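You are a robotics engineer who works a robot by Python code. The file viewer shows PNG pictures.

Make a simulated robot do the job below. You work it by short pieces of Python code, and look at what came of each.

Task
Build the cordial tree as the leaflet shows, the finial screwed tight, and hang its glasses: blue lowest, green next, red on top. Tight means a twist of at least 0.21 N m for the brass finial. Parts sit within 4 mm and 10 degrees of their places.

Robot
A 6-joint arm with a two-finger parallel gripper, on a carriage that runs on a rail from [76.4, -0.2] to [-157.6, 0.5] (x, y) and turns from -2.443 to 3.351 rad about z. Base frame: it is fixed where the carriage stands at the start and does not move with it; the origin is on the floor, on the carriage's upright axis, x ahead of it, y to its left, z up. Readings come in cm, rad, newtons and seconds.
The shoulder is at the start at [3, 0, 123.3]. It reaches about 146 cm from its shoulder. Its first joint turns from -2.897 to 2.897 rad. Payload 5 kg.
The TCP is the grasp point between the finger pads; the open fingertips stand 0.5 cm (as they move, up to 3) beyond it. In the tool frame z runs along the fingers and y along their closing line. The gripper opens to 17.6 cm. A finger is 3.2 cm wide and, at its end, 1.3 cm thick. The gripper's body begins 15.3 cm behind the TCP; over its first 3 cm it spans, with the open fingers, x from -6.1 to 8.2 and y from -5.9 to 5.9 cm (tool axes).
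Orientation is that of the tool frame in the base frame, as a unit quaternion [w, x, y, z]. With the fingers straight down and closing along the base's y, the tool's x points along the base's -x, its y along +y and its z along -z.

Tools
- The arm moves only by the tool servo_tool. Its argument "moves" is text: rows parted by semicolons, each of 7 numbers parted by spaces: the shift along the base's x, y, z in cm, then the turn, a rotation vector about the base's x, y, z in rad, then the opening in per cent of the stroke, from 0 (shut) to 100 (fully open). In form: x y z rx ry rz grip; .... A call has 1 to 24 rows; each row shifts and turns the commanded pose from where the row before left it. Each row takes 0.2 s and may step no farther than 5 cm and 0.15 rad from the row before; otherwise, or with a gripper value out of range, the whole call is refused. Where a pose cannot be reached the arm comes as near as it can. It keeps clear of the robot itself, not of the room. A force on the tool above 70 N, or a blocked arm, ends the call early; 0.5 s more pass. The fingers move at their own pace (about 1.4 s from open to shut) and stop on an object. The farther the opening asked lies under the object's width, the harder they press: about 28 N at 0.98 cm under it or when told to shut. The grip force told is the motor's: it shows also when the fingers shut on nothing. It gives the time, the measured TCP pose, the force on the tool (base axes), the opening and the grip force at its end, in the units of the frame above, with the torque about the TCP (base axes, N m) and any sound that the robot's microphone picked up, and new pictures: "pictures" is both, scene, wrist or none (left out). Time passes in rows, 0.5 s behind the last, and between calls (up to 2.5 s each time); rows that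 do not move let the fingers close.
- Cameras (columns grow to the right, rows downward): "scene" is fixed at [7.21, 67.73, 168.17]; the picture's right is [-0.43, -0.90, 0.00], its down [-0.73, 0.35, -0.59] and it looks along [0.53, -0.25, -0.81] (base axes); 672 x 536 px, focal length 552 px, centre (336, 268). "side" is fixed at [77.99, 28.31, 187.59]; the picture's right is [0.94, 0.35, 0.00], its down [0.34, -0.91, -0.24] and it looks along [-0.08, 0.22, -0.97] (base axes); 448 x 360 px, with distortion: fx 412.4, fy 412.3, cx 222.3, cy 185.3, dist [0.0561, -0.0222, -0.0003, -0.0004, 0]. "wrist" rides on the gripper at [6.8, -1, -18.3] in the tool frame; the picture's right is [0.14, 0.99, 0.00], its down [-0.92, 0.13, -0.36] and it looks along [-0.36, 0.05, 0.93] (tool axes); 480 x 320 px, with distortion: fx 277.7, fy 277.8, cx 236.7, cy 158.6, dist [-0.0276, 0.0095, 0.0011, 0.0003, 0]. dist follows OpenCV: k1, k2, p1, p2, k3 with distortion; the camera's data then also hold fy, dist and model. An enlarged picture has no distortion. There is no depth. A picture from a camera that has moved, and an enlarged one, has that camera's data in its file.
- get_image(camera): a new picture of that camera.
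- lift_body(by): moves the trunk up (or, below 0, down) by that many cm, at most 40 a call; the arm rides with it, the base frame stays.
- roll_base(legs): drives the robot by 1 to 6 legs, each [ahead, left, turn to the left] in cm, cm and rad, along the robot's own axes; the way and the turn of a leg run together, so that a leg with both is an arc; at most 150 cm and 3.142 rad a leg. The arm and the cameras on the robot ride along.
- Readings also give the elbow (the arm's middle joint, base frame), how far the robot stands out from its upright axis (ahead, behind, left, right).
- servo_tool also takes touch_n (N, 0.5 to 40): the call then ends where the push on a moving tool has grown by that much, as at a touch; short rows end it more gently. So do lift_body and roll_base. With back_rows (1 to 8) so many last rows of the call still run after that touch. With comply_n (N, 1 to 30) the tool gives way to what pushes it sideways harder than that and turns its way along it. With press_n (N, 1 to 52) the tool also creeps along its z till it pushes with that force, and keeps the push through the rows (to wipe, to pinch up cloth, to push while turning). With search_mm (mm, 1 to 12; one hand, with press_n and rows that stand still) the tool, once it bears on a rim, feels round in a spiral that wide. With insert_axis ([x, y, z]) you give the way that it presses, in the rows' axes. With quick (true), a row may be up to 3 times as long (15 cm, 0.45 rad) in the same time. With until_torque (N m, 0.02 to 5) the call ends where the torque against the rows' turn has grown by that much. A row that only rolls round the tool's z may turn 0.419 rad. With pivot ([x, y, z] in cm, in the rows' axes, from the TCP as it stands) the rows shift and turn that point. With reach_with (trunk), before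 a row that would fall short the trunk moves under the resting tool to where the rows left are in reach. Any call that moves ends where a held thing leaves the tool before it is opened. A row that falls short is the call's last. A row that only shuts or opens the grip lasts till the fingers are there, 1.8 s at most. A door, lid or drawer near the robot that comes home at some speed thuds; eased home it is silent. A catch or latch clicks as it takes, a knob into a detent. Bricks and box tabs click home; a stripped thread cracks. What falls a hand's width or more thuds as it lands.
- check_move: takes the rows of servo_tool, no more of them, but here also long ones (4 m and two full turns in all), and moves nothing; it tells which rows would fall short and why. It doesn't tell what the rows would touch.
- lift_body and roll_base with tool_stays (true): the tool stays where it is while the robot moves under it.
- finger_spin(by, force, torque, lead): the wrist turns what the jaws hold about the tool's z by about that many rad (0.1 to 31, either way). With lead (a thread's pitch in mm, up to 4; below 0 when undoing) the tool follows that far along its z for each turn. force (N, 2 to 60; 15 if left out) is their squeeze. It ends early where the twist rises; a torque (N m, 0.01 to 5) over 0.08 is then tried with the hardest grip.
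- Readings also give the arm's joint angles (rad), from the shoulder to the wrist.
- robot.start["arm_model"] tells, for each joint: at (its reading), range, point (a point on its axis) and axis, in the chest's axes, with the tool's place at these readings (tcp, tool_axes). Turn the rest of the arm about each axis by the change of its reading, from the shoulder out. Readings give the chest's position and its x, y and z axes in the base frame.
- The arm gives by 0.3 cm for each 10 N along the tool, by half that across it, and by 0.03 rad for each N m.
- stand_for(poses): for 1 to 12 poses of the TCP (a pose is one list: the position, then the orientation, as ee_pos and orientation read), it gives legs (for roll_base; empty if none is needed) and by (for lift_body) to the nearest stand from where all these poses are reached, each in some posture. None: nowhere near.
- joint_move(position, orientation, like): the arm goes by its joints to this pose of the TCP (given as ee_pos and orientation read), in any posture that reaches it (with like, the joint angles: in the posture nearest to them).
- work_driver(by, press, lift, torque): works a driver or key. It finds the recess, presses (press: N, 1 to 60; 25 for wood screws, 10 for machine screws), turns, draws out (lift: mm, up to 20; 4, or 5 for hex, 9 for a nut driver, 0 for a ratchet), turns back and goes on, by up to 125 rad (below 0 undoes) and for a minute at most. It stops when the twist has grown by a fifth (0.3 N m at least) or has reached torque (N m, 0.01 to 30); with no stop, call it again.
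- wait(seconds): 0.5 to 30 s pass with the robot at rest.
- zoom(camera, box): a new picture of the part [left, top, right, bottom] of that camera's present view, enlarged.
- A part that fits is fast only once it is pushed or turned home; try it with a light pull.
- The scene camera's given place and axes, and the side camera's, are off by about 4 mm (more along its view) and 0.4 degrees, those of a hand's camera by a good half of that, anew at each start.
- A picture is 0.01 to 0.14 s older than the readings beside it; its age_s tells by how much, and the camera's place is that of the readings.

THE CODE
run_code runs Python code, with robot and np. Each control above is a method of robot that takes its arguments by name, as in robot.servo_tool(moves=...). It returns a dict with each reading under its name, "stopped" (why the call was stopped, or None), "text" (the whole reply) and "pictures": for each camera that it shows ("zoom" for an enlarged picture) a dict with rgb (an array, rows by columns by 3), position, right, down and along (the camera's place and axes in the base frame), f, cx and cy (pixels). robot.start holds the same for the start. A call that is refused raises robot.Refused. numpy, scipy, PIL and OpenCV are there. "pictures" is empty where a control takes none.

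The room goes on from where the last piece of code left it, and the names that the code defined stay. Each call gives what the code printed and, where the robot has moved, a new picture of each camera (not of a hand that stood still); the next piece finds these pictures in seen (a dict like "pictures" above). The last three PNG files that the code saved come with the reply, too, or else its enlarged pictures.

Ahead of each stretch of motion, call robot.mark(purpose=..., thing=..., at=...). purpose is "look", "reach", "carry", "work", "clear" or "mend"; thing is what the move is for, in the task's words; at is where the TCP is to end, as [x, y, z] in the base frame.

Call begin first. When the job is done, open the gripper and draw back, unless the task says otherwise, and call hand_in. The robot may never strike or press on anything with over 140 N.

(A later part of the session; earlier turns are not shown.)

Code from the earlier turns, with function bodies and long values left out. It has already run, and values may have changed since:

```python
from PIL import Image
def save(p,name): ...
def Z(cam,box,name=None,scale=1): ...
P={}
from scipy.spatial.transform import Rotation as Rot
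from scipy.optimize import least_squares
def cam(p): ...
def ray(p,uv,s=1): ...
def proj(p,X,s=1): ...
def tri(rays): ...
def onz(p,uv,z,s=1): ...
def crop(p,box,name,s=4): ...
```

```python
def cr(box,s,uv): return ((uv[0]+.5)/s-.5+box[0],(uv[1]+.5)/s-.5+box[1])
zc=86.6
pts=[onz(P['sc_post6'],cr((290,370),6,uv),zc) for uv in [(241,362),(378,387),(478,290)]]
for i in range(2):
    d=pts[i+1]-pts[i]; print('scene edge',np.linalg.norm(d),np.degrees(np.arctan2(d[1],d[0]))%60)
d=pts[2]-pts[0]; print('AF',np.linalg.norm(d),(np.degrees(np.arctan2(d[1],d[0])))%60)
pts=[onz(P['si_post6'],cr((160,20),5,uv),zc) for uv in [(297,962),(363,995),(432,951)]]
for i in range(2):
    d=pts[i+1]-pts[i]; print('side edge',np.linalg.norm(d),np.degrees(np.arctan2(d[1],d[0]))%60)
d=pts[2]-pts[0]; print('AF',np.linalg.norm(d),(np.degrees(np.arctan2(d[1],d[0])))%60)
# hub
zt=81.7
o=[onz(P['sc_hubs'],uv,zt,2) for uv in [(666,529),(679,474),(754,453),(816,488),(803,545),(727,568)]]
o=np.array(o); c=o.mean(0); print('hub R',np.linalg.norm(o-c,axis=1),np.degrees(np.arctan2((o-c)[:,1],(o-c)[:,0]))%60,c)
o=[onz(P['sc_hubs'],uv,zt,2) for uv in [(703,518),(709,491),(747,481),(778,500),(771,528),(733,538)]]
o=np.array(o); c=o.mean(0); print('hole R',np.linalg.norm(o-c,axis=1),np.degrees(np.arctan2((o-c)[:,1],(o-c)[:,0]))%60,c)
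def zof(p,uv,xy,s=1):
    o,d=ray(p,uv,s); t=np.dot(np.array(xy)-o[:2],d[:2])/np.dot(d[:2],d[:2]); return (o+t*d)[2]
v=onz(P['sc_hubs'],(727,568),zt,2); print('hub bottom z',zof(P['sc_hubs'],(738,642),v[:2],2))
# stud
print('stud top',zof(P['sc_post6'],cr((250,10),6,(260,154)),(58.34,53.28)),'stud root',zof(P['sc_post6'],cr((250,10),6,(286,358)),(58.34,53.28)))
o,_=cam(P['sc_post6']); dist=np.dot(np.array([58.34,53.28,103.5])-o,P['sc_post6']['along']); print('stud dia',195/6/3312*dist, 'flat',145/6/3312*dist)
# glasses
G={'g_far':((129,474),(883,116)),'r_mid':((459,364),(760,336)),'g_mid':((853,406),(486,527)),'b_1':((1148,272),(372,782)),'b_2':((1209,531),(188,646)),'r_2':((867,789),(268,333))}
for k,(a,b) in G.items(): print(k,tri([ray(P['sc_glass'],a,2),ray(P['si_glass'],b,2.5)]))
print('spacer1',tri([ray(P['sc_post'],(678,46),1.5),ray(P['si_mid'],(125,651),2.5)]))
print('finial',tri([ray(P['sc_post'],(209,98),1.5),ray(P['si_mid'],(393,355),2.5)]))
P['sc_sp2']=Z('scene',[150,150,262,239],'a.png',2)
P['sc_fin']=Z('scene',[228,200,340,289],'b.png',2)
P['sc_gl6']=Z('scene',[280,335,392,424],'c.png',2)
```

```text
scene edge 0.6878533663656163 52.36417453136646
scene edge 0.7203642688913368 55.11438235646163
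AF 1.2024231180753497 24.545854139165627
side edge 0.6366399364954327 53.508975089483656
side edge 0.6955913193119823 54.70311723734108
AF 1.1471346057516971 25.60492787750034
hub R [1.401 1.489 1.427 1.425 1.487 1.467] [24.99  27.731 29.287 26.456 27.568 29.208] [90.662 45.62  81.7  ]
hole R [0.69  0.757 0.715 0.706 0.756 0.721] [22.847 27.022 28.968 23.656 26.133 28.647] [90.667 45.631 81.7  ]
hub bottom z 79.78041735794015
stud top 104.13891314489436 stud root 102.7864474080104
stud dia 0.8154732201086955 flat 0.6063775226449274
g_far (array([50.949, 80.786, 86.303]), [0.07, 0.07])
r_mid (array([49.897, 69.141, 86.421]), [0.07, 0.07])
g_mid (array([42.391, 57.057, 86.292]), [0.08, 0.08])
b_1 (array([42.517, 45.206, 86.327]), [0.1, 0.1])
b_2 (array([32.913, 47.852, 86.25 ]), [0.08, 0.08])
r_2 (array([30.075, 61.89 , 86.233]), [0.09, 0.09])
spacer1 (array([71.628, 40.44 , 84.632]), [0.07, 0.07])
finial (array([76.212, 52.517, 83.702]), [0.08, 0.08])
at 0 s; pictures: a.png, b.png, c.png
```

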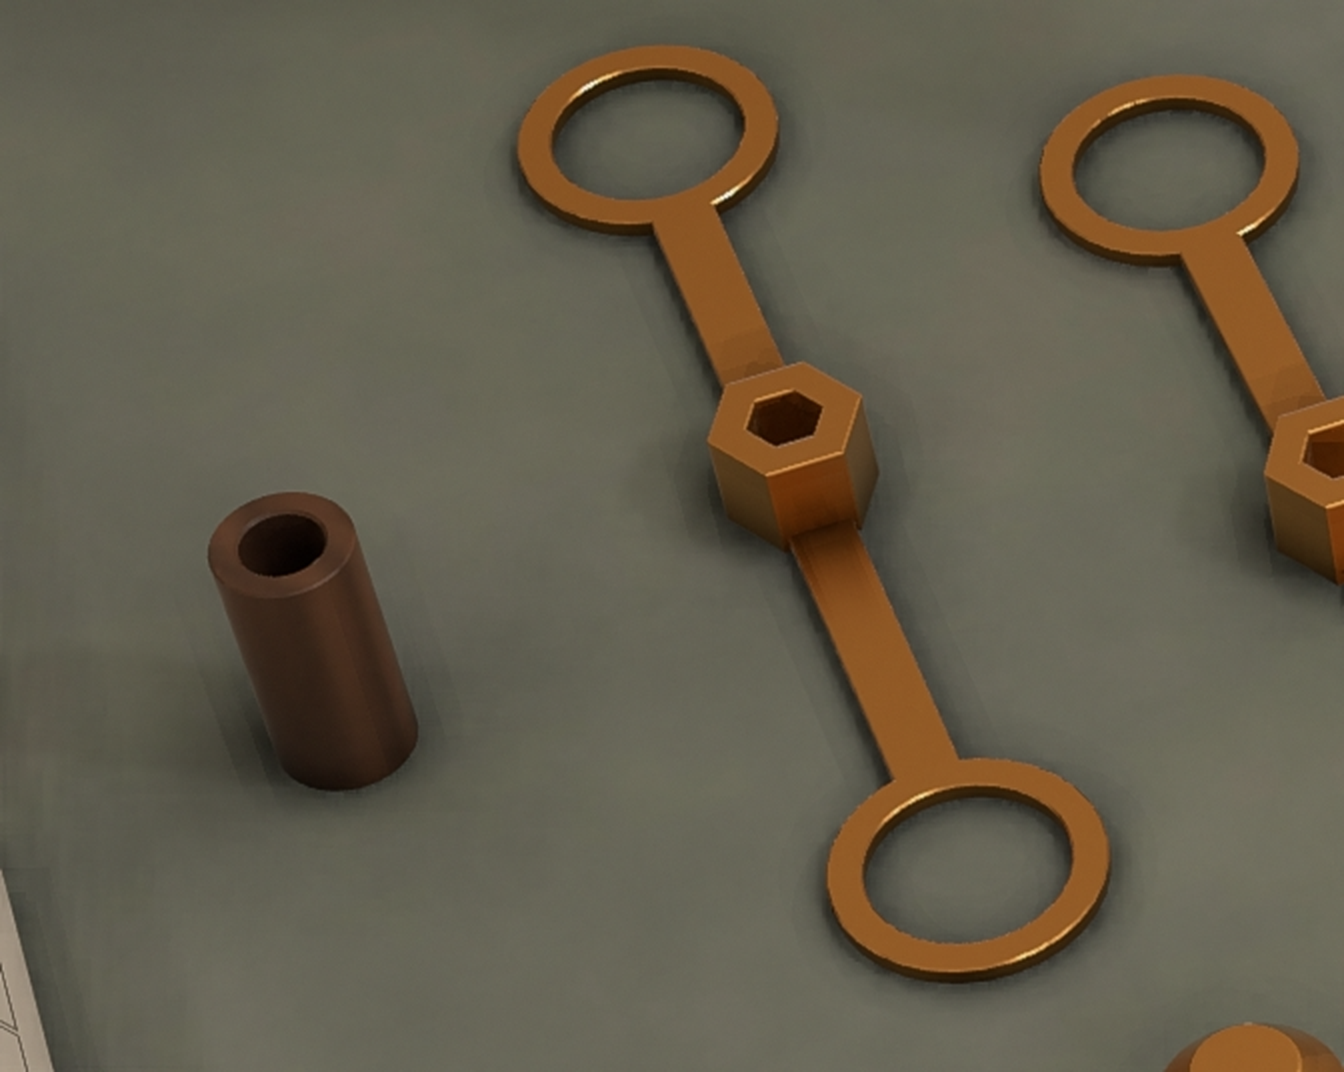

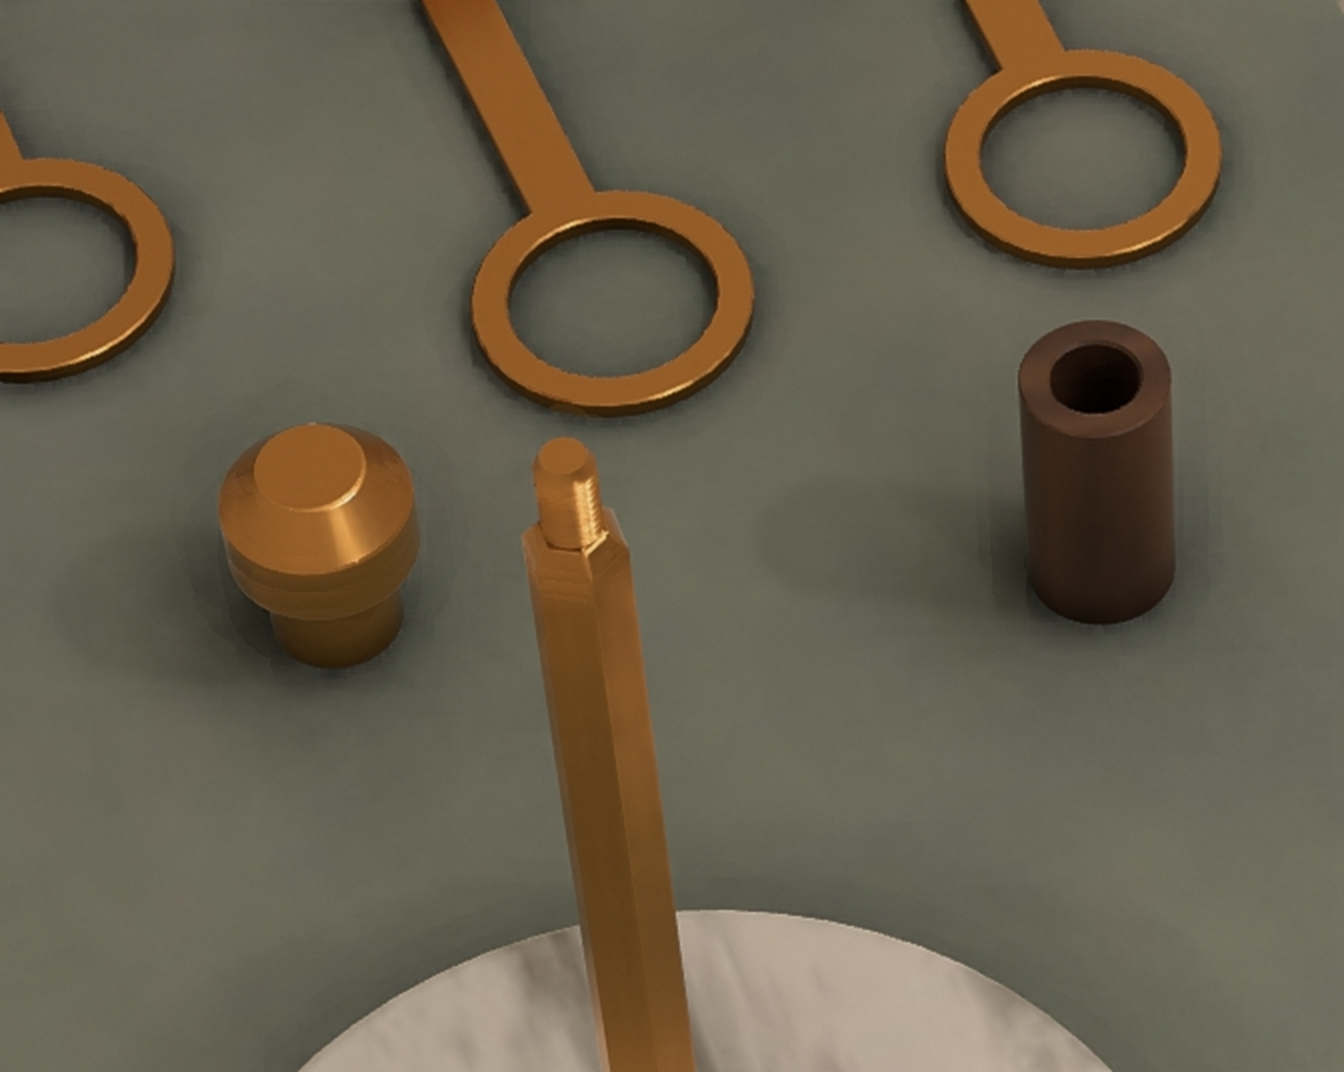

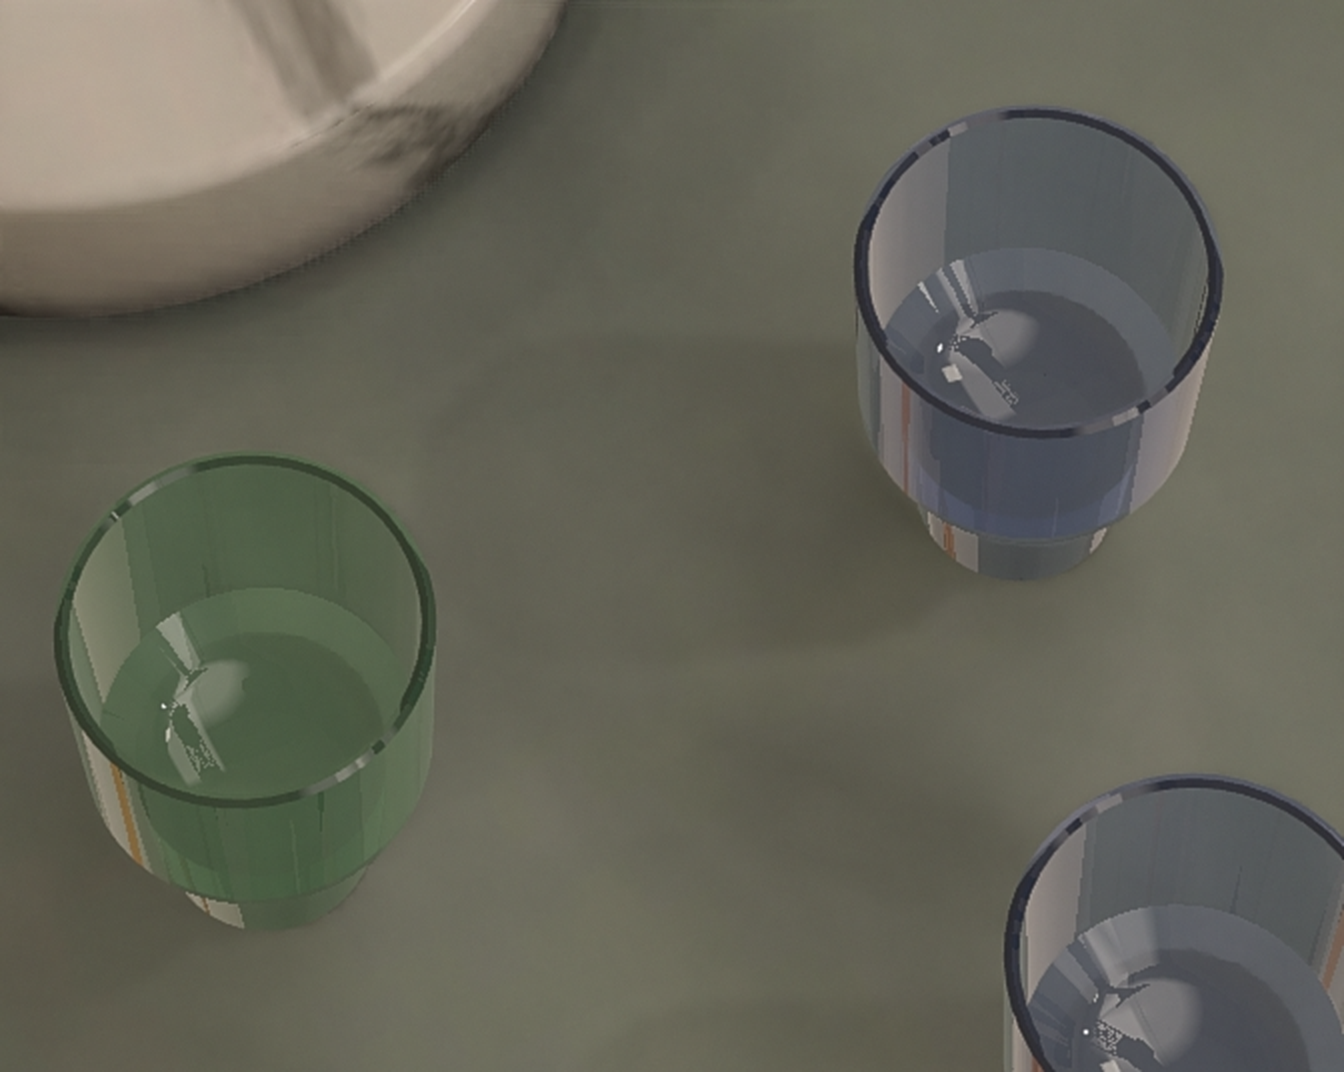

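```python
import time
from scipy.ndimage import map_coordinates, gaussian_filter
from PIL import ImageDraw
# ---------- generic edge bundle ----------
PAR={}; PRI={}
def addp(k,v,sig=None):
    PAR[k]=np.atleast_1d(np.array(v,float))
    if sig is not None: PRI[k]=(PAR[k].copy(),np.ones_like(PAR[k])*sig)
for c,(sp,sr) in {'scene':([.3,.3,.5],.005),'side':([.3,.3,.5],.005),'wrist':([.18,.18,.3],.003)}.items():
    addp('dp_'+c,[0,0,0],np.array(sp)); addp('dr_'+c,[0,0,0],sr)
def reg(p,camname,pose=None):
    p['cam']=camname; p['pose']=pose
    if pose is not None and 'pp_'+pose not in PAR:
        addp('pp_'+pose,[0,0,0],.05); addp('pr_'+pose,[0,0,0],.0015)
    return p
def camc(p,par=None):
    par=par or PAR
    o,R=cam(p); c=p['cam']
    o=o+R.T@par['dp_'+c]; R=Rot.from_rotvec(par['dr_'+c]).as_matrix()@R
    if p.get('pose') is not None:
        D=Rot.from_rotvec(par['pr_'+p['pose']]).as_matrix()
        o=o+par['pp_'+p['pose']]; R=R@D.T
    return o,R
def projc(p,X,par=None):
    o,R=camc(p,par); q=(np.atleast_2d(X)-o)@R.T
    return q[:,:2]/q[:,2:]*p['f']+[p['cx'],p['cy']]
def rayc(p,uv,s=1):
    o,R=camc(p); u=(uv[0]+.5)/s-.5; v=(uv[1]+.5)/s-.5
    d=R.T@np.array([(u-p['cx'])/p['f'],(v-p['cy'])/p['f'],1]); return o,d/np.linalg.norm(d)
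def onzc(p,uv,z,s=1):
    o,d=rayc(p,uv,s); return o+d*(z-o[2])/d[2]
def zofc(p,uv,xy,s=1):
    o,d=rayc(p,uv,s); t=np.dot(np.array(xy)-o[:2],d[:2])/np.dot(d[:2],d[:2]); return (o+t*d)[2]
def circ(c,r,t): return np.stack([c[0]+r*np.cos(t),c[1]+r*np.sin(t),c[2]+0*t],1)
def hexa(c,af,yaw,t):
    k=np.round(t/(np.pi/3)); a=t-k*np.pi/3; r=af/2/np.cos(a)
    return np.stack([c[0]+r*np.cos(t+yaw),c[1]+r*np.sin(t+yaw),c[2]+0*t],1)
for k in P: reg(P[k],{'sc':'scene','si':'side','wr':'wrist'}[k[:2]],'w0' if k[:2]=='wr' else None)
P['wr_a']=reg(Z('wrist',[235,80,355,160]),'wrist','w0')
P['wr_b']=reg(Z('wrist',[235,155,355,235]),'wrist','w0')
P['wr_c']=reg(Z('wrist',[290,30,410,110]),'wrist','w0')
P['si_a']=reg(Z('side',[265,185,339.6,244.6]),'side')
P['si_b']=reg(Z('side',[298,210,372.6,269.6]),'side')
P['si_c']=reg(Z('side',[270,250,344.6,309.6]),'side')
P['si_d']=reg(Z('side',[200,183,274.6,242.6]),'side')
P['si_e']=reg(Z('side',[285,155,359.6,214.6]),'side')
P['si_g1']=reg(Z('side',[70,130,144.6,189.6]),'side')
P['si_g2']=reg(Z('side',[80,85,154.6,144.6]),'side')
P['si_g3']=reg(Z('side',[150,52,224.6,111.6]),'side')
P['sc_g1']=reg(Z('scene',[120,350,232,439]),'scene')
P['sc_g2']=reg(Z('scene',[285,398,410,498]),'scene')
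print('spacer2',tri([ray(P['sc_sp2'],(282,544),2),ray(P['si_mid'],(1016,220),2.5)]))
addp('zt',79.65); addp('ringh',.3,.03); addp('hubh',2.0,.2); addp('L',10.1); addp('ri',1.95); addp('ro',2.6); addp('afo',2.52); addp('afi',1.26)
addp('A1',[89.9,36.5,-.03]); addp('A2',[90.66,45.6,-.03]); addp('A3',[95.72,54.37,-.03])
addp('S1',[71.63,40.44]); addp('S2',[94,63.5]); addp('sh',5.0); addp('sri',.75); addp('sro',1.25)
addp('F',[76.2,52.5]); addp('fh',4.05); addp('fr',.87)
addp('post',[58.34,53.28]); addp('ztip',104.1); addp('zcol',86.6); addp('rcol',1.2); addp('zfoot',83.1); addp('rfoot',2.0)
GL={'g_far':[50.95,80.79],'r_mid':[49.9,69.14],'g_mid':[42.39,57.06],'b_1':[42.52,45.2],'b_2':[32.91,47.85],'r_2':[30.08,61.89]}
for k,v in GL.items(): addp(k,v)
addp('gh',6.65); addp('gr',2.5)
PAR['S2']=tri([ray(P['sc_sp2'],(282,544),2),ray(P['si_mid'],(1016,220),2.5)])[0][:2]
CUR={}
TC=np.linspace(0,2*np.pi,48,endpoint=False)
TH=np.concatenate([k*np.pi/3+np.radians([-18,-9,0,9,18]) for k in range(6)])
def mkring(a,sg,rk): return lambda q,t: circ([q[a][0]+sg*q['L'][0]*np.cos(q[a][2]),q[a][1]+sg*q['L'][0]*np.sin(q[a][2]),q['zt'][0]+q['ringh'][0]],q[rk][0],t)
def mkhex(a,rk): return lambda q,t: hexa([q[a][0],q[a][1],q['zt'][0]+q['hubh'][0]],q[rk][0],q[a][2],t)
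def mkc(a,hk,rk): return lambda q,t: circ([q[a][0],q[a][1],q['zt'][0]+q[hk][0]],q[rk][0],t)
for a in ['A1','A2','A3']:
    for sg in (1,-1):
        CUR[f'{a}i{sg}']=(mkring(a,sg,'ri'),TC,'in'); CUR[f'{a}o{sg}']=(mkring(a,sg,'ro'),TC,'out')
    CUR[a+'ho']=(mkhex(a,'afo'),TH,'any'); CUR[a+'hi']=(mkhex(a,'afi'),TH,'in')
for s in ['S1','S2']:
    CUR[s+'i']=(mkc(s,'sh','sri'),TC,'in'); CUR[s+'o']=(mkc(s,'sh','sro'),TC,'any')
CUR['Ft']=(mkc('F','fh','fr'),TC,'any')
CUR['Pcol']=(lambda q,t: circ([*q['post'],q['zcol'][0]],q['rcol'][0],t),TC,'any')
CUR['Pfoot']=(lambda q,t: circ([*q['post'],q['zfoot'][0]],q['rfoot'][0],t),TC,'out')
for g in GL: CUR[g]=(mkc(g,'gh','gr'),TC,'dark')
def overlay(p,names,s=2,edges=None,fn=None):
    im=Image.fromarray(np.asarray(p['rgb']).astype(np.uint8)); im=im.resize((int(im.width*s),int(im.height*s)),Image.BICUBIC); d=ImageDraw.Draw(im)
    for n in names:
        X=CUR[n][0](PAR,CUR[n][1]) if isinstance(n,str) else n
        for u,v in (projc(p,X)+.5)*s-.5: d.ellipse([u-1,v-1,u+1,v+1],fill=(0,255,255))
    if fn: im.save(fn)
    return im
overlay(P['sc_sp2'],list(CUR),2,fn='a.png'); overlay(P['wr_a'],list(CUR),2.5,fn='b.png'); overlay(P['sc_gl6'],list(CUR),2,fn='c.png')
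```

```text
spacer2 (array([93.465, 63.596, 84.701]), [0.11, 0.11])
at 0 s; pictures: a.png, b.png, c.png
```

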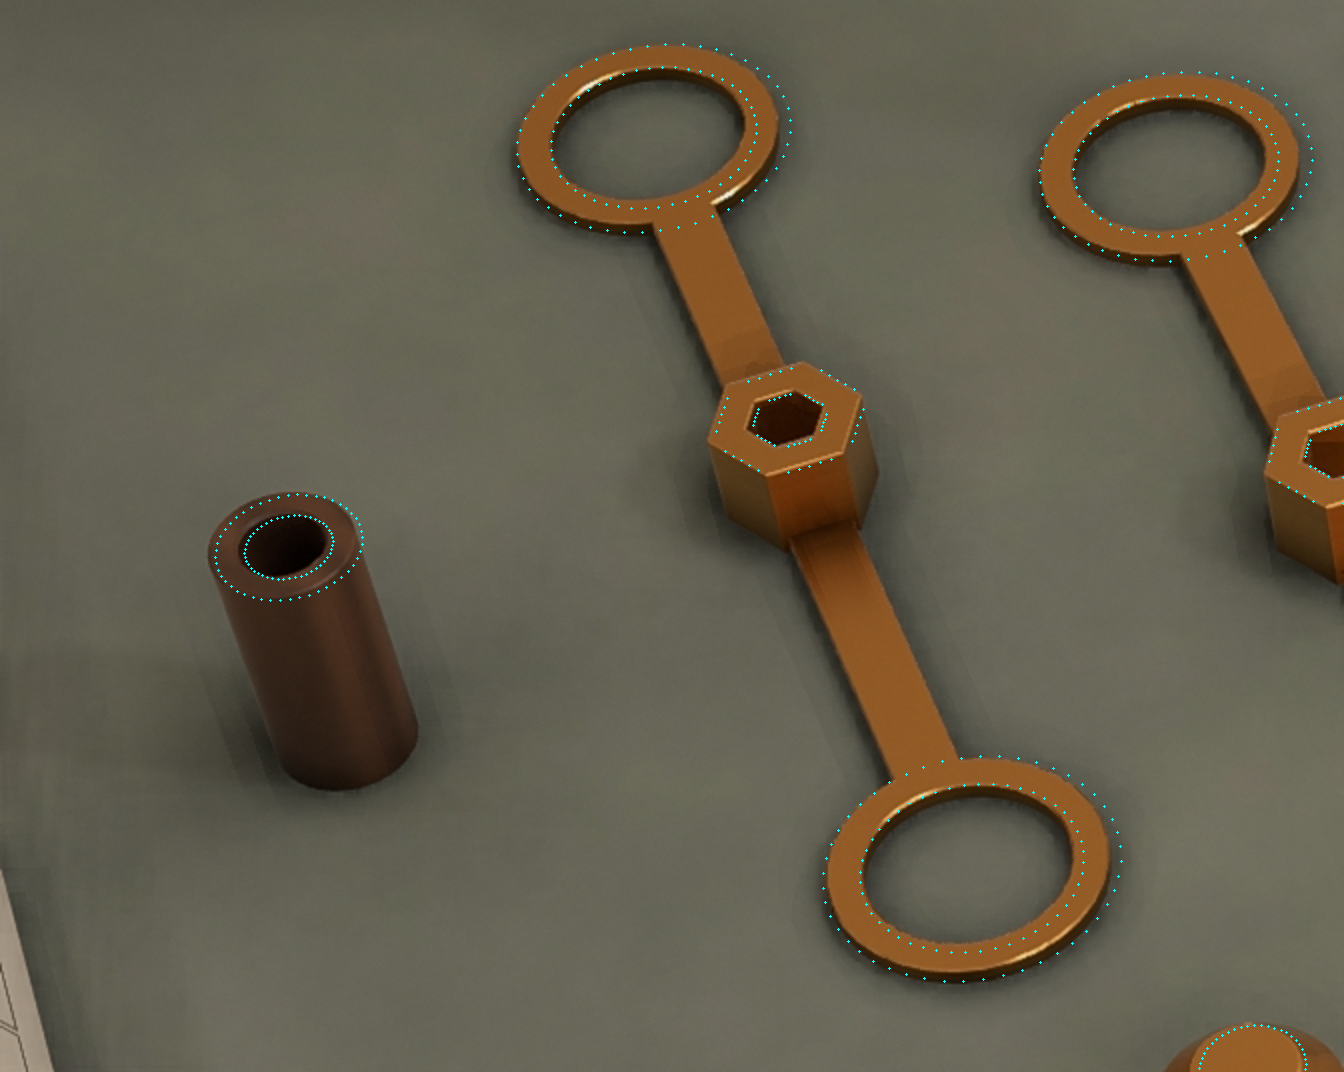

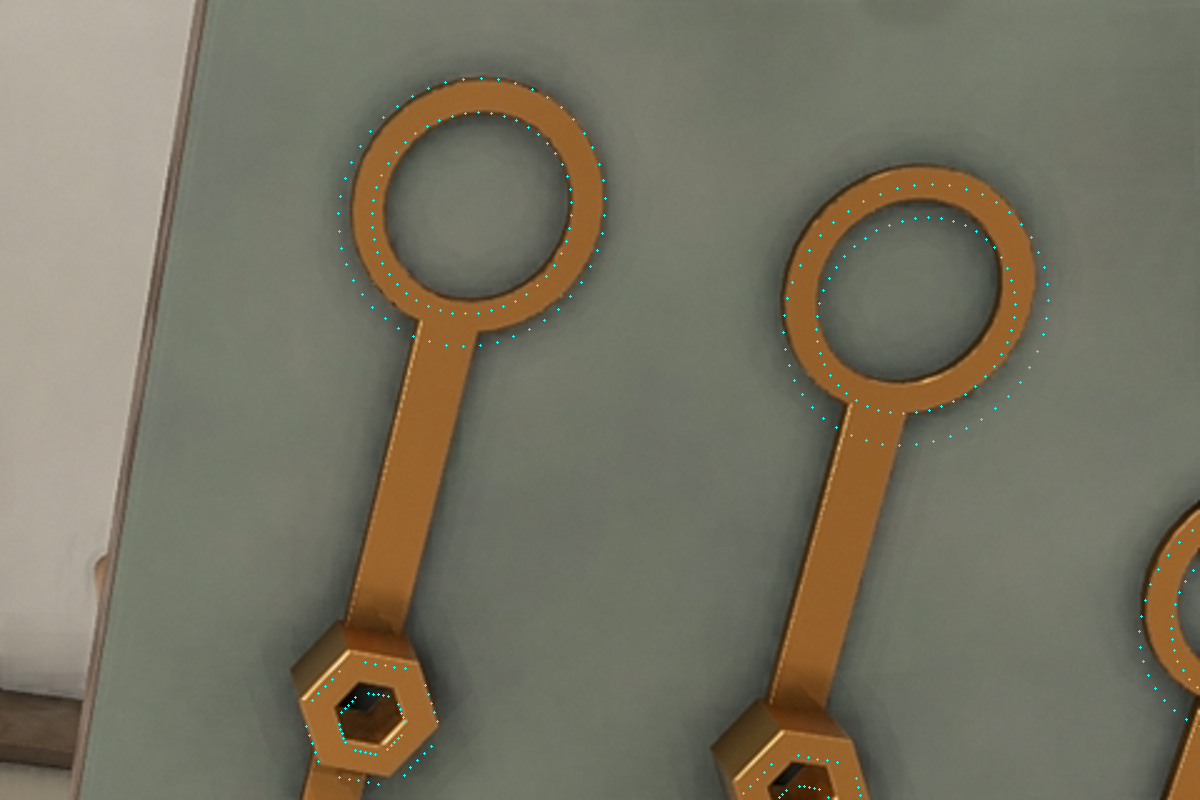

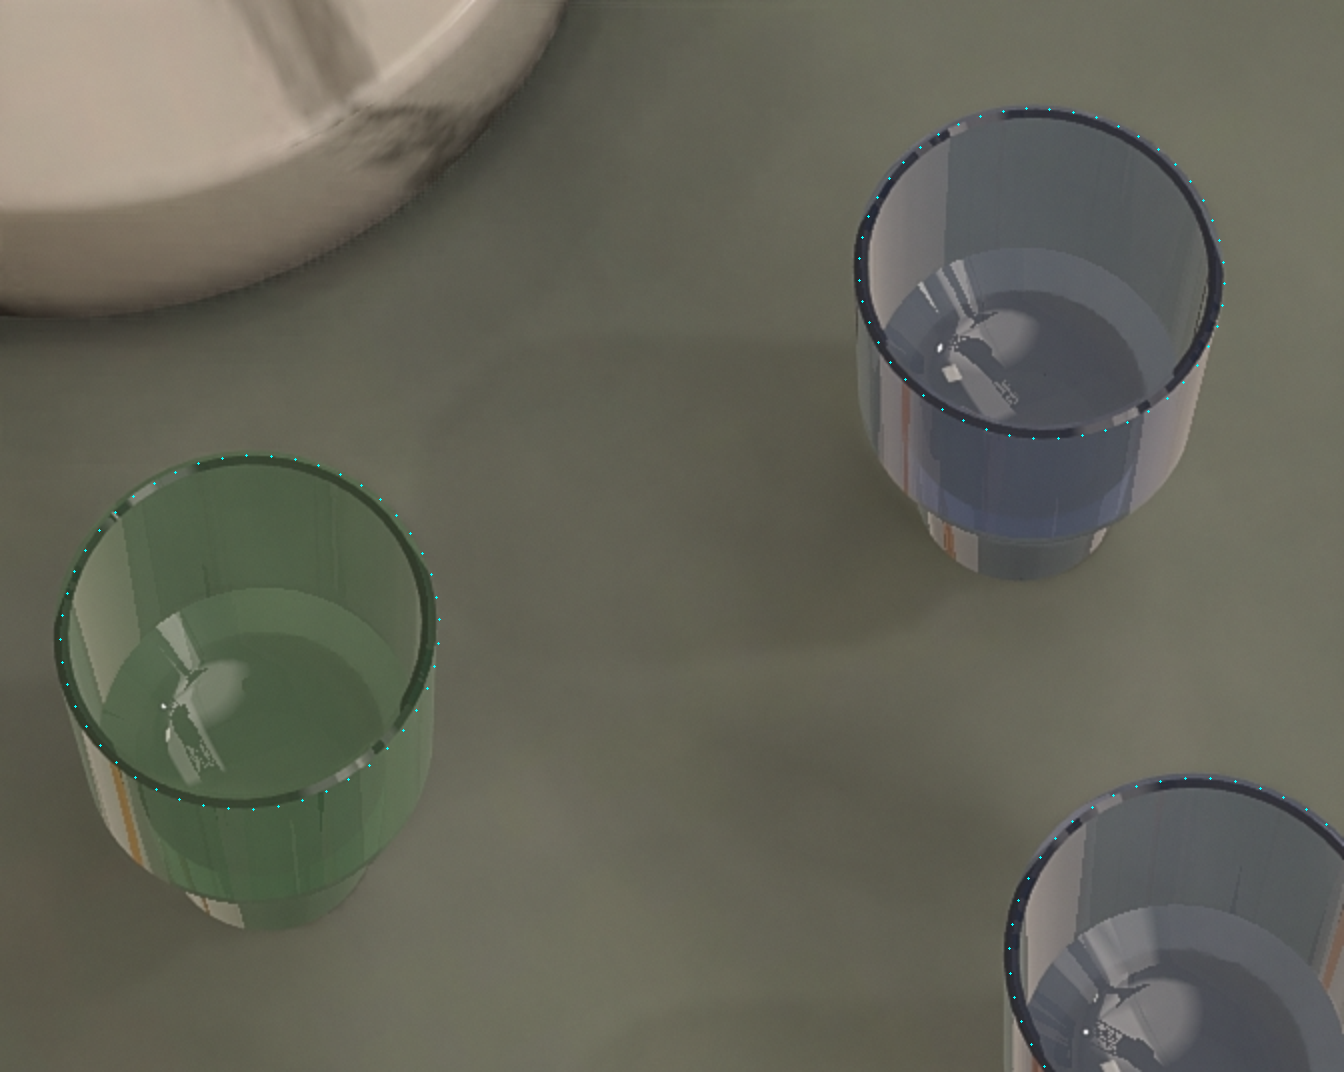

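```python
def chan(p):
    if '_ch' not in p:
        a=np.asarray(p['rgb']).astype(float)
        g=np.stack([gaussian_filter(a[...,i],.7) for i in range(3)],-1)
        p['_ch']=g
    return p['_ch']
def samp(p,uv):
    g=chan(p); return np.stack([map_coordinates(g[...,i],[uv[...,1],uv[...,0]],order=1,mode='nearest') for i in range(3)],-1)
def escore(p,uv,n,kind,h=.9):
    a=samp(p,uv+h*n); b=samp(p,uv-h*n); d=a-b   # outside minus inside
    if kind=='any': return np.linalg.norm(d,axis=-1)*.7
    f=d[...,0]*1.3-d[...,2]*.8
    if kind=='in': return f
    if kind=='out': return -f
    if kind=='dark':
        h2=max(1.5,p.get('_ppc',20)*.12)
        return (samp(p,uv+h2*n).sum(-1)+samp(p,uv-h2*n).sum(-1))/2/1.5-samp(p,uv).sum(-1)/1.5
def curve_uv(p,name,t=None):
    fn,T,kind=CUR[name]; T=T if t is None else t
    X=fn(PAR,T); uv=projc(p,X); tg=projc(p,fn(PAR,T+1e-3))-projc(p,fn(PAR,T-1e-3)); tg/=np.linalg.norm(tg,axis=1)[:,None]
    n=np.stack([tg[:,1],-tg[:,0]],1); c=projc(p,fn(PAR,CUR[name][1])).mean(0)
    if np.mean(np.sum(n*(uv-c),1))<0: n=-n
    o,R=camc(p); ppc=p['f']/np.dot(X.mean(0)-o,R[2])
    return T,uv,n,ppc
OBS={}
def detect(pk,names,search=0.,w=.12,minsc=8,minfrac=.3,joint=True):
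    p=P[pk]; H,W=p['rgb'].shape[:2]
    data=[]
    for nm in names:
        T,uv,n,ppc=curve_uv(p,nm); p['_ppc']=ppc
        ok=(uv[:,0]>4)&(uv[:,0]<W-5)&(uv[:,1]>4)&(uv[:,1]<H-5)
        if ok.mean()<minfrac: OBS.pop((pk,nm),None); continue
        data.append((nm,T[ok],uv[ok],n[ok],ppc))
    if not data: return None
    sh=np.zeros(2)
    if search>0:
        r=search*data[0][4]; st=max(1.,r/20); g=np.arange(-r,r+.1,st); S=np.stack(np.meshgrid(g,g),-1).reshape(-1,2); sc=0
        for nm,T,uv,n,ppc in data:
            sc=sc+np.clip(escore(p,uv[None]+S[:,None],n[None],CUR[nm][2],h=max(1.5,st)),0,40).sum(1)
        sh=S[np.argmax(sc)]
    for nm,T,uv,n,ppc in data:
        ww=max(2.,w*ppc); s=np.arange(-ww,ww+.01,.2)
        pts=uv[:,None]+sh+s[None,:,None]*n[:,None]
        sc=escore(p,pts,n[:,None],CUR[nm][2]); i=sc.argmax(1); m=sc.max(1)
        ok=(m>minsc)&(i>0)&(i<len(s)-1)
        if ok.sum()<5: OBS.pop((pk,nm),None); continue
        OBS[(pk,nm)]=(T[ok],pts[np.arange(len(i)),i][ok],n[ok],ppc)
    return sh/data[0][4]
PTS=[]   # (pic, fn(par)->3D, uv, sigma px)
def solve(free=None,keys=None,verbose=True):
    keys=list(OBS) if keys is None else keys
    free=list(PAR) if free is None else free
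    sizes=[len(PAR[k]) for k in free]; x0=np.concatenate([PAR[k] for k in free]); idx=np.cumsum([0]+sizes)
    def un(x):
        q=dict(PAR)
        for k,a,b in zip(free,idx[:-1],idx[1:]): q[k]=x[a:b]
        return q
    def res(x,split=False):
        q=un(x); out=[]; cc={}
        for pk,nm in keys:
            T,e,n,ppc=OBS[(pk,nm)]; p=P[pk]
            if pk not in cc: cc[pk]=camc(p,q)
            o,R=cc[pk]; qq=(CUR[nm][0](q,T)-o)@R.T; uv=qq[:,:2]/qq[:,2:]*p['f']+[p['cx'],p['cy']]
            r=np.sum((uv-e)*n,1)
            sg=np.hypot(.5,.015*ppc)
            r=r/sg; r=np.sign(r)*np.sqrt(np.log1p(r**2))
            out.append(r*.5)
        if split: return out
        for pk,fn,uv,sg in PTS: out.append((projc(P[pk],fn(q),q)[0]-uv)/sg)
        for k in free:
            if k in PRI: out.append((q[k]-PRI[k][0])/PRI[k][1])
        out.append((x-x0)*.02)
        return np.concatenate(out)
    s=least_squares(res,x0,method='lm',max_nfev=15*(len(x0)+1),x_scale='jac',xtol=1e-6,ftol=1e-6)
    q=un(s.x)
    for k in free: PAR[k]=q[k].copy()
    C=np.linalg.inv(s.jac.T@s.jac); sd=un(np.sqrt(np.diag(C)))
    if verbose: print('rms',np.sqrt(np.mean(s.fun**2))*2,len(s.fun))
    return {k:sd[k] for k in free}
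PAR['ri'][:]=1.83; PAR['ro'][:]=2.47; PAR['gr'][:]=2.44
groups={a+str(sg):[f'{a}i{sg}',f'{a}o{sg}'] for a in ['A1','A2','A3'] for sg in (1,-1)}
for a in ['A1','A2','A3']: groups[a+'h']=[a+'ho',a+'hi']
for s in ['S1','S2']: groups[s]=[s+'i',s+'o']
groups['F']=['Ft']; groups['P']=['Pcol','Pfoot']
for g in GL: groups[g]=[g]
VIS={'sc_hubs':['A11','A21','A2-1','A3-1','A1h','A2h','A3h'],'sc_sp2':['A31','A3-1','A3h','S2'],'sc_fin':['A1-1','A2-1','S1','F'],'sc_post6':['P'],'si_post6':['P'],
 'si_a':['A3-1','A3h'],'si_b':['A31','A21'],'si_arms':['A2h','A31','A3-1','A21'],'si_c':['A11'],'si_d':['F','S1'],'si_e':['S2'],
 'si_g1':['b_1','b_2'],'si_g2':['g_mid','r_2'],'si_g3':['g_far','r_mid'],'sc_gl6':['g_mid','b_1'],'sc_g1':['g_far','r_mid'],'sc_g2':['b_2','r_2'],
 'wr_a':['A1-1','A2-1','A1h'],'wr_b':['A11','A21','A31'],'wr_c':['S1','F']}
def redetect(pks,search=0.,w=.12):
    for pk in pks:
        for g in VIS[pk]:
            sh=detect(pk,groups[g],search=search,w=w)
            if search: print(pk,g,sh,end='; ')
t0=time.time()
redetect(VIS,.9); sd=solve(); print(time.time()-t0)
redetect(VIS,0,.1); sd=solve()
for k in PAR: print(k,PAR[k] if not k.startswith(('dr','pr')) else np.degrees(PAR[k]),sd[k])
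```

```text
sc_hubs A11 [ 0.045 -0.27 ]; sc_hubs A21 [-0.18  -0.045]; sc_hubs A2-1 [ 0.045 -0.09 ]; sc_hubs A3-1 [-0.045 -0.045]; sc_hubs A1h [-0.135 -0.18 ]; sc_hubs A2h [-0.045  0.   ]; sc_hubs A3h [-0.09  -0.045]; sc_sp2 A31 [-0.18  -0.045]; sc_sp2 A3-1 [-0.09 -0.09]; sc_sp2 A3h [-0.09  -0.045]; sc_sp2 S2 [-0.135 -0.045]; sc_fin A1-1 [-0.27 -0.18]; sc_fin A2-1 [ 0.09  -0.045]; sc_fin S1 [-0.09 -0.  ]; sc_fin F [-0.135 -0.045]; sc_post6 P [-0.135 -0.045]; si_post6 P [-0.135 -0.045]; si_a A3-1 [-0.09   0.135]; si_a A3h [-0.09  0.09]; si_b A31 [0.    0.045]; si_b A21 [-0. -0.]; si_arms A2h [-0.102  0.082]; si_arms A31 [-0.023  0.04 ]; si_arms A3-1 [-0.135  0.12 ]; si_arms A21 [-0.035 -0.097]; si_c A11 [0.09 0.36]; si_d F [-0.     0.045]; si_d S1 [-0.045  0.045]; si_e S2 [-0.045  0.09 ]; si_g1 b_1 [-0.09   0.045]; si_g1 b_2 [-0.045  0.09 ]; si_g2 g_mid [-0.09  0.09]; si_g2 r_2 [-0.09   0.135]; si_g3 g_far [-0.087  0.139]; si_g3 r_mid [-0.045  0.09 ]; sc_gl6 g_mid [-0.09  0.  ]; sc_gl6 b_1 [-0.09 -0.  ]; sc_g1 g_far [-0.09  -0.045]; sc_g1 r_mid [-0.135  0.   ]; sc_g2 b_2 [-0.045  0.   ]; sc_g2 r_2 [-0.045 -0.   ]; wr_a A1-1 [ 0.077 -0.168]; wr_a A2-1 [-0.158 -0.455]; wr_a A1h [-0.039 -0.241]; wr_b A11 [-0.182 -0.237]; wr_b A21 [ 0.162 -0.453]; wr_b A31 [ 0.085 -0.436]; wr_c S1 [-0.    -0.405]; wr_c F [ 0.018 -0.441]; rms 0.49276266900645477 3659
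13.570964336395264
rms 0.48069931641611613 3666
dp_scene [0.116 0.166 0.135] [0.197 0.24  0.341]
dr_scene [0.038 0.007 0.063] [0.001 0.001 0.002]
dp_side [-0.082 -0.057  0.131] [0.18  0.175 0.297]
dr_side [-0.106  0.052  0.007] [0.001 0.001 0.002]
dp_wrist [-0.002  0.107 -0.068] [0.151 0.147 0.229]
dr_wrist [ 0.025 -0.099 -0.127] [0.002 0.002 0.002]
pp_w0 [0.007 0.001 0.005] [0.049 0.049 0.05 ]
pr_w0 [ 0.035 -0.001 -0.021] [0.001 0.001 0.001]
zt [79.657] [0.387]
ringh [0.301] [0.03]
hubh [1.957] [0.031]
L [10.081] [0.049]
ri [1.831] [0.009]
ro [2.454] [0.012]
afo [2.537] [0.015]
afi [1.235] [0.01]
A1 [89.845 36.555 -0.051] [0.22  0.166 0.002]
A2 [90.322 45.67  -0.019] [0.222 0.174 0.002]
A3 [95.407 54.464 -0.027] [0.242 0.195 0.002]
S1 [71.352 40.548] [0.172 0.155]
S2 [93.175 63.693] [0.237 0.218]
sh [4.953] [0.04]
sri [0.746] [0.005]
sro [1.255] [0.008]
F [75.929 52.606] [0.184 0.177]
fh [3.961] [0.041]
fr [0.922] [0.007]
post [58.03  53.392] [0.167 0.174]
ztip [104.1] [50.]
zcol [86.762] [0.359]
rcol [1.175] [0.01]
zfoot [83.233] [0.373]
rfoot [1.939] [0.012]
g_far [50.683 80.771] [0.193 0.267]
r_mid [49.621 69.177] [0.184 0.223]
g_mid [42.139 57.102] [0.189 0.186]
b_1 [42.262 45.282] [0.185 0.161]
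b_2 [32.697 47.905] [0.211 0.17 ]
r_2 [29.852 61.893] [0.226 0.206]
gh [6.729] [0.052]
gr [2.416] [0.012]
at 0 s; pictures: none, as the robot has not moved
```

```python
from scipy.interpolate import CubicSpline, PchipInterpolator
R0=Rot.from_quat([0,1,0,0])
def Rpsi(deg): return Rot.from_euler('z',deg,degrees=True)*R0
def quatR(q): return Rot.from_quat([q[1],q[2],q[3],q[0]])
ST={'pos':np.array([78.84,27.7,115.7]),'R':R0,'grip':100.,'last':robot.start}
LOG=[]
def pct(cm): return float(np.clip(cm/17.62*100,0,100))
def report(r,tag=''):
    ST['last']=r; LOG.append((tag,r['ee_pos'],r['orientation'],ST['pos'].copy()))
    Rm=quatR(r['orientation']); e=(Rm*R0.inv()).as_euler('zyx',degrees=True)
    print(tag,'t',r['clock'],'pos',r['ee_pos'],'cmd',ST['pos'],'yaw/tilt',e,'F',r['force'],'T',r['ft_torque'],'gap',r['finger_gap'],r['finger_force'],'stop',r['stopped'])
    extra=[l for l in r['text'].split('\n') if not l.startswith(('clock','ee_pos','orientation','force:','ft_torque','finger_','joint angles','elbow','trunk travel','robot x','stands out','chest'))]
    if extra: print('   ',' | '.join(extra))
def rows_from(poss,Rs,grips):
    rows=[]; p=ST['pos']; R=ST['R']
    for q,Q,g in zip(poss,Rs,grips):
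        rows.append(list(np.array(q)-p)+list((Q*R.inv()).as_rotvec())+[g]); p=np.array(q); R=Q
    return rows
def fmt(rows): return '; '.join(' '.join(f'{v:.4f}' for v in r) for r in rows)
def send(poss,Rs,grips,tag='',**kw):
    rows=rows_from(poss,Rs,grips)
    for i in range(0,len(rows),24):
        r=robot.servo_tool(moves=fmt(rows[i:i+24]),**kw)
        j=min(i+24,len(rows))-1
        ST['pos']=np.array(poss[j],float); ST['R']=Rs[j]; ST['grip']=grips[j]
        if r['stopped']:
            ST['pos']=np.array(r['ee_pos'],float); report(r,tag); return r
    report(r,tag); return r
def plan(way,R=None,grip=None,v=4.2,w=.13,rot=(0,1),gr=(0,1),rad=4.,nmin=3,Rvia=None):
    # polyline with rounded corners, eased speed
    pts=[ST['pos']]+[np.array(x,float) for x in way]; path=[pts[0]]
    for i in range(1,len(pts)-1):
        a,b,c=pts[i-1],pts[i],pts[i+1]; rr=rad[i-1] if np.ndim(rad) else rad
        la=np.linalg.norm(a-b); lc=np.linalg.norm(c-b)
        ra=min(rr,la*(.5 if i>1 else .95)); rc=min(rr,lc*(.5 if i<len(pts)-2 else .95))
        A=b+(a-b)/la*ra; C=b+(c-b)/lc*rc
        for t in np.linspace(0,1,15): path.append((1-t)**2*A+2*t*(1-t)*b+t*t*C)
    path.append(pts[-1]); path=np.array(path); s=np.r_[0,np.cumsum(np.linalg.norm(np.diff(path,axis=0),axis=1)+1e-9)]
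    R=ST['R'] if R is None else R; grip=ST['grip'] if grip is None else grip
    rv=(R*ST['R'].inv()).as_rotvec()
    for n in range(nmin,100):
        t=np.linspace(0,1,400); ramp=min(.5,3./n); sp=np.minimum(1,np.minimum(t,1-t)/ramp); u=np.cumsum(sp); u=(u-u[0])/(u[-1]-u[0])
        u=np.interp(np.arange(1,n+1)/n,t,u)
        poss=np.stack([np.interp(u*s[-1],s,path[:,k]) for k in range(3)],1)
        fr=np.clip((u-rot[0])/(rot[1]-rot[0]),0,1); fr=.5*fr+.5*(3*fr**2-2*fr**3)
        if np.max(np.diff(np.r_[0,u]))*s[-1]<=v and np.max(np.diff(np.r_[0,fr]))*np.linalg.norm(rv)<=w: break
    Rs=[Rot.from_rotvec(rv*f)*ST['R'] for f in fr]
    fg=np.clip((u-gr[0])/(gr[1]-gr[0]),0,1); grips=[ST['grip']+(grip-ST['grip'])*f for f in fg]
    return poss,Rs,grips
def check(pl):
    rows=rows_from(*pl); print(len(rows),robot.check_move(moves=fmt(rows[:24]))['text'])
a=PAR['A1']; psi=np.degrees(a[2])+30
pl=plan([[a[0],a[1],90.5]],Rpsi(psi),pct(5.0),gr=(0,.6))
check(pl)
robot.mark(purpose='reach',thing='first arm',at=[a[0],a[1],83.3])
r=send(*pl,tag='over A1'); print(r['text'])
```

```text
10 every row is in reach
over A1 t 2.5 pos [90.0, 36.48, 90.54] cmd [89.845 36.555 90.5  ] yaw/tilt [26.934  0.111 -0.027] F [-0.4, -0.6, 0.3] T [0.01, -0.04, 0.0] gap 4.98 0.1 stop None
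    joints allow a turn about the tool's z of: [2.967, -2.793]
clock: 2.5
ee_pos: [90.0, 36.48, 90.54]
orientation: [-0.001, -0.233, 0.973, 0.0]
force: [-0.4, -0.6, 0.3]
ft_torque: [0.01, -0.04, 0.0]
finger_gap: 4.98
finger_force: 0.1
joint angles: [-0.398, 1.019, 0.0, 1.326, 0.003, 0.799, -0.075]
elbow: [56.29, 22.04, 153.61]
joints allow a turn about the tool's z of: [2.967, -2.793]
trunk travel left (down, up): [-20.0, 15.0]
robot x, y, heading: [-0.01, 0.13, -0.001]
stands out: [99.5, 180.6, 43.6, 24.7]
chest position: [-0.11, 0.09, 123.31]
chest axes: [[1.0, 0.0, 0.0002], [0.0, 1.0, 0.0001], [-0.0002, -0.0001, 1.0]]
at 2 s; pictures: scene, wrist, side
```

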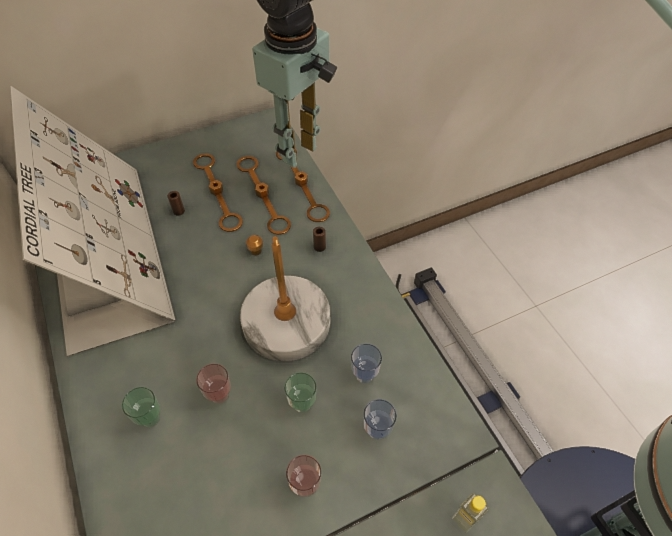

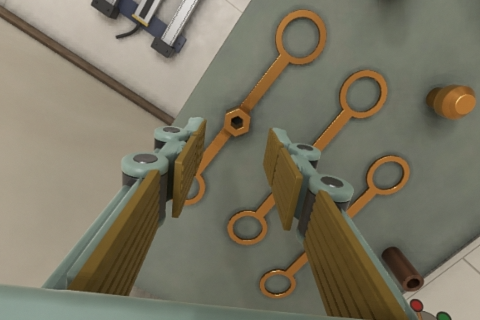

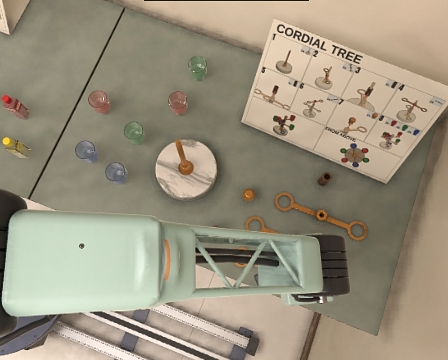

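```python
print({k:v for k,v in seen['wrist'].items() if k!='rgb'})
def Zr(key,camn,box,pose=None,name=None,s=2):
    P[key]=reg(Z(camn,box,name,s),camn,pose); return P[key]
Zr('w1_a','wrist',[200,0,400,133],'w1')
Zr('w1_b','wrist',[215,150,425,305],'w1')
Zr('w1_c','wrist',[150,90,330,210],'w1','a.png',2.5)
Zr('w1_d','wrist',[370,60,480,140],'w1')
Zr('w1_e','wrist',[360,230,480,310],'w1')
Zr('s1_f','scene',[240,95,352,195],None,'b.png',2)
Zr('s1_g','scene',[220,10,400,190],None,'c.png',2)
VIS.update({'w1_a':['A1-1','A2-1'],'w1_b':['A21','A31','A3-1'],'w1_c':['A1h'],'w1_d':['F'],'w1_e':['S2']})
redetect(['w1_a','w1_b','w1_c','w1_d','w1_e'],.7); sd=solve()
redetect(['w1_a','w1_b','w1_c','w1_d','w1_e'],0,.1); sd=solve()
def show(keys=None):
    for k in (keys or PAR): print(k,PAR[k] if not k.startswith(('dr','pr')) else np.degrees(PAR[k]),sd.get(k))
show()
```

```text
{'position': array([ 84.34,  32.57, 108.95]), 'right': array([-0.573,  0.82 ,  0.003]), 'down': array([0.765, 0.533, 0.36 ]), 'along': array([ 0.294,  0.209, -0.933]), 'f': 277.7, 'cx': 236.7, 'cy': 158.6, 'fy': 277.8, 'dist': array([-0.028,  0.009,  0.001,  0.   ,  0.   ]), 'model': 'radial', 'age_s': 0.032}
w1_a A1-1 [-0.007 -0.048]; w1_a A2-1 [0.045 0.001]; w1_b A21 [0.032 0.093]; w1_b A31 [0.102 0.102]; w1_b A3-1 [ 0.093 -0.077]; w1_c A1h [ 0.06  -0.016]; w1_d F [ 0.14  -0.035]; w1_e S2 [0.14 0.07]; rms 0.48057772108722413 4343
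rms 0.47887882347283983 4343
dp_scene [0.158 0.05  0.327] [0.178 0.164 0.243]
dr_scene [0.034 0.008 0.065] [0.001 0.001 0.002]
dp_side [-0.136 -0.08   0.272] [0.148 0.149 0.246]
dr_side [-0.09   0.056  0.009] [0.001 0.001 0.002]
dp_wrist [ 0.003  0.102 -0.109] [0.126 0.128 0.214]
dr_wrist [-0.016 -0.099 -0.142] [0.001 0.001 0.002]
pp_w0 [0.002 0.002 0.018] [0.045 0.045 0.046]
pr_w0 [ 0.039 -0.02  -0.003] [0.001 0.001 0.001]
zt [79.873] [0.255]
ringh [0.301] [0.03]
hubh [1.953] [0.031]
L [10.048] [0.026]
ri [1.825] [0.005]
ro [2.446] [0.006]
afo [2.526] [0.01]
afi [1.232] [0.008]
A1 [89.742 36.532 -0.051] [0.142 0.133 0.002]
A2 [90.217 45.616 -0.019] [0.142 0.131 0.002]
A3 [95.283 54.381 -0.027] [0.151 0.137 0.002]
S1 [71.309 40.512] [0.124 0.121]
S2 [93.056 63.58 ] [0.151 0.141]
sh [4.939] [0.033]
sri [0.742] [0.004]
sro [1.251] [0.005]
F [75.867 52.529] [0.128 0.124]
fh [3.96] [0.035]
fr [0.919] [0.005]
post [58.03  53.312] [0.122 0.122]
ztip [104.1] [50.]
zcol [86.957] [0.245]
rcol [1.171] [0.008]
zfoot [83.44] [0.251]
rfoot [1.933] [0.009]
g_far [50.707 80.596] [0.142 0.152]
r_mid [49.649 69.042] [0.133 0.137]
g_mid [42.193 57.009] [0.131 0.132]
b_1 [42.315 45.229] [0.129 0.128]
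b_2 [32.782 47.843] [0.14  0.137]
r_2 [29.947 61.782] [0.147 0.146]
gh [6.71] [0.043]
gr [2.407] [0.007]
pp_w1 [ 0.004  0.002 -0.012] [0.045 0.045 0.047]
pr_w1 [-0.017  0.024 -0.021] [0.001 0.001 0.001]
at 2 s; pictures: a.png, b.png, c.png
```

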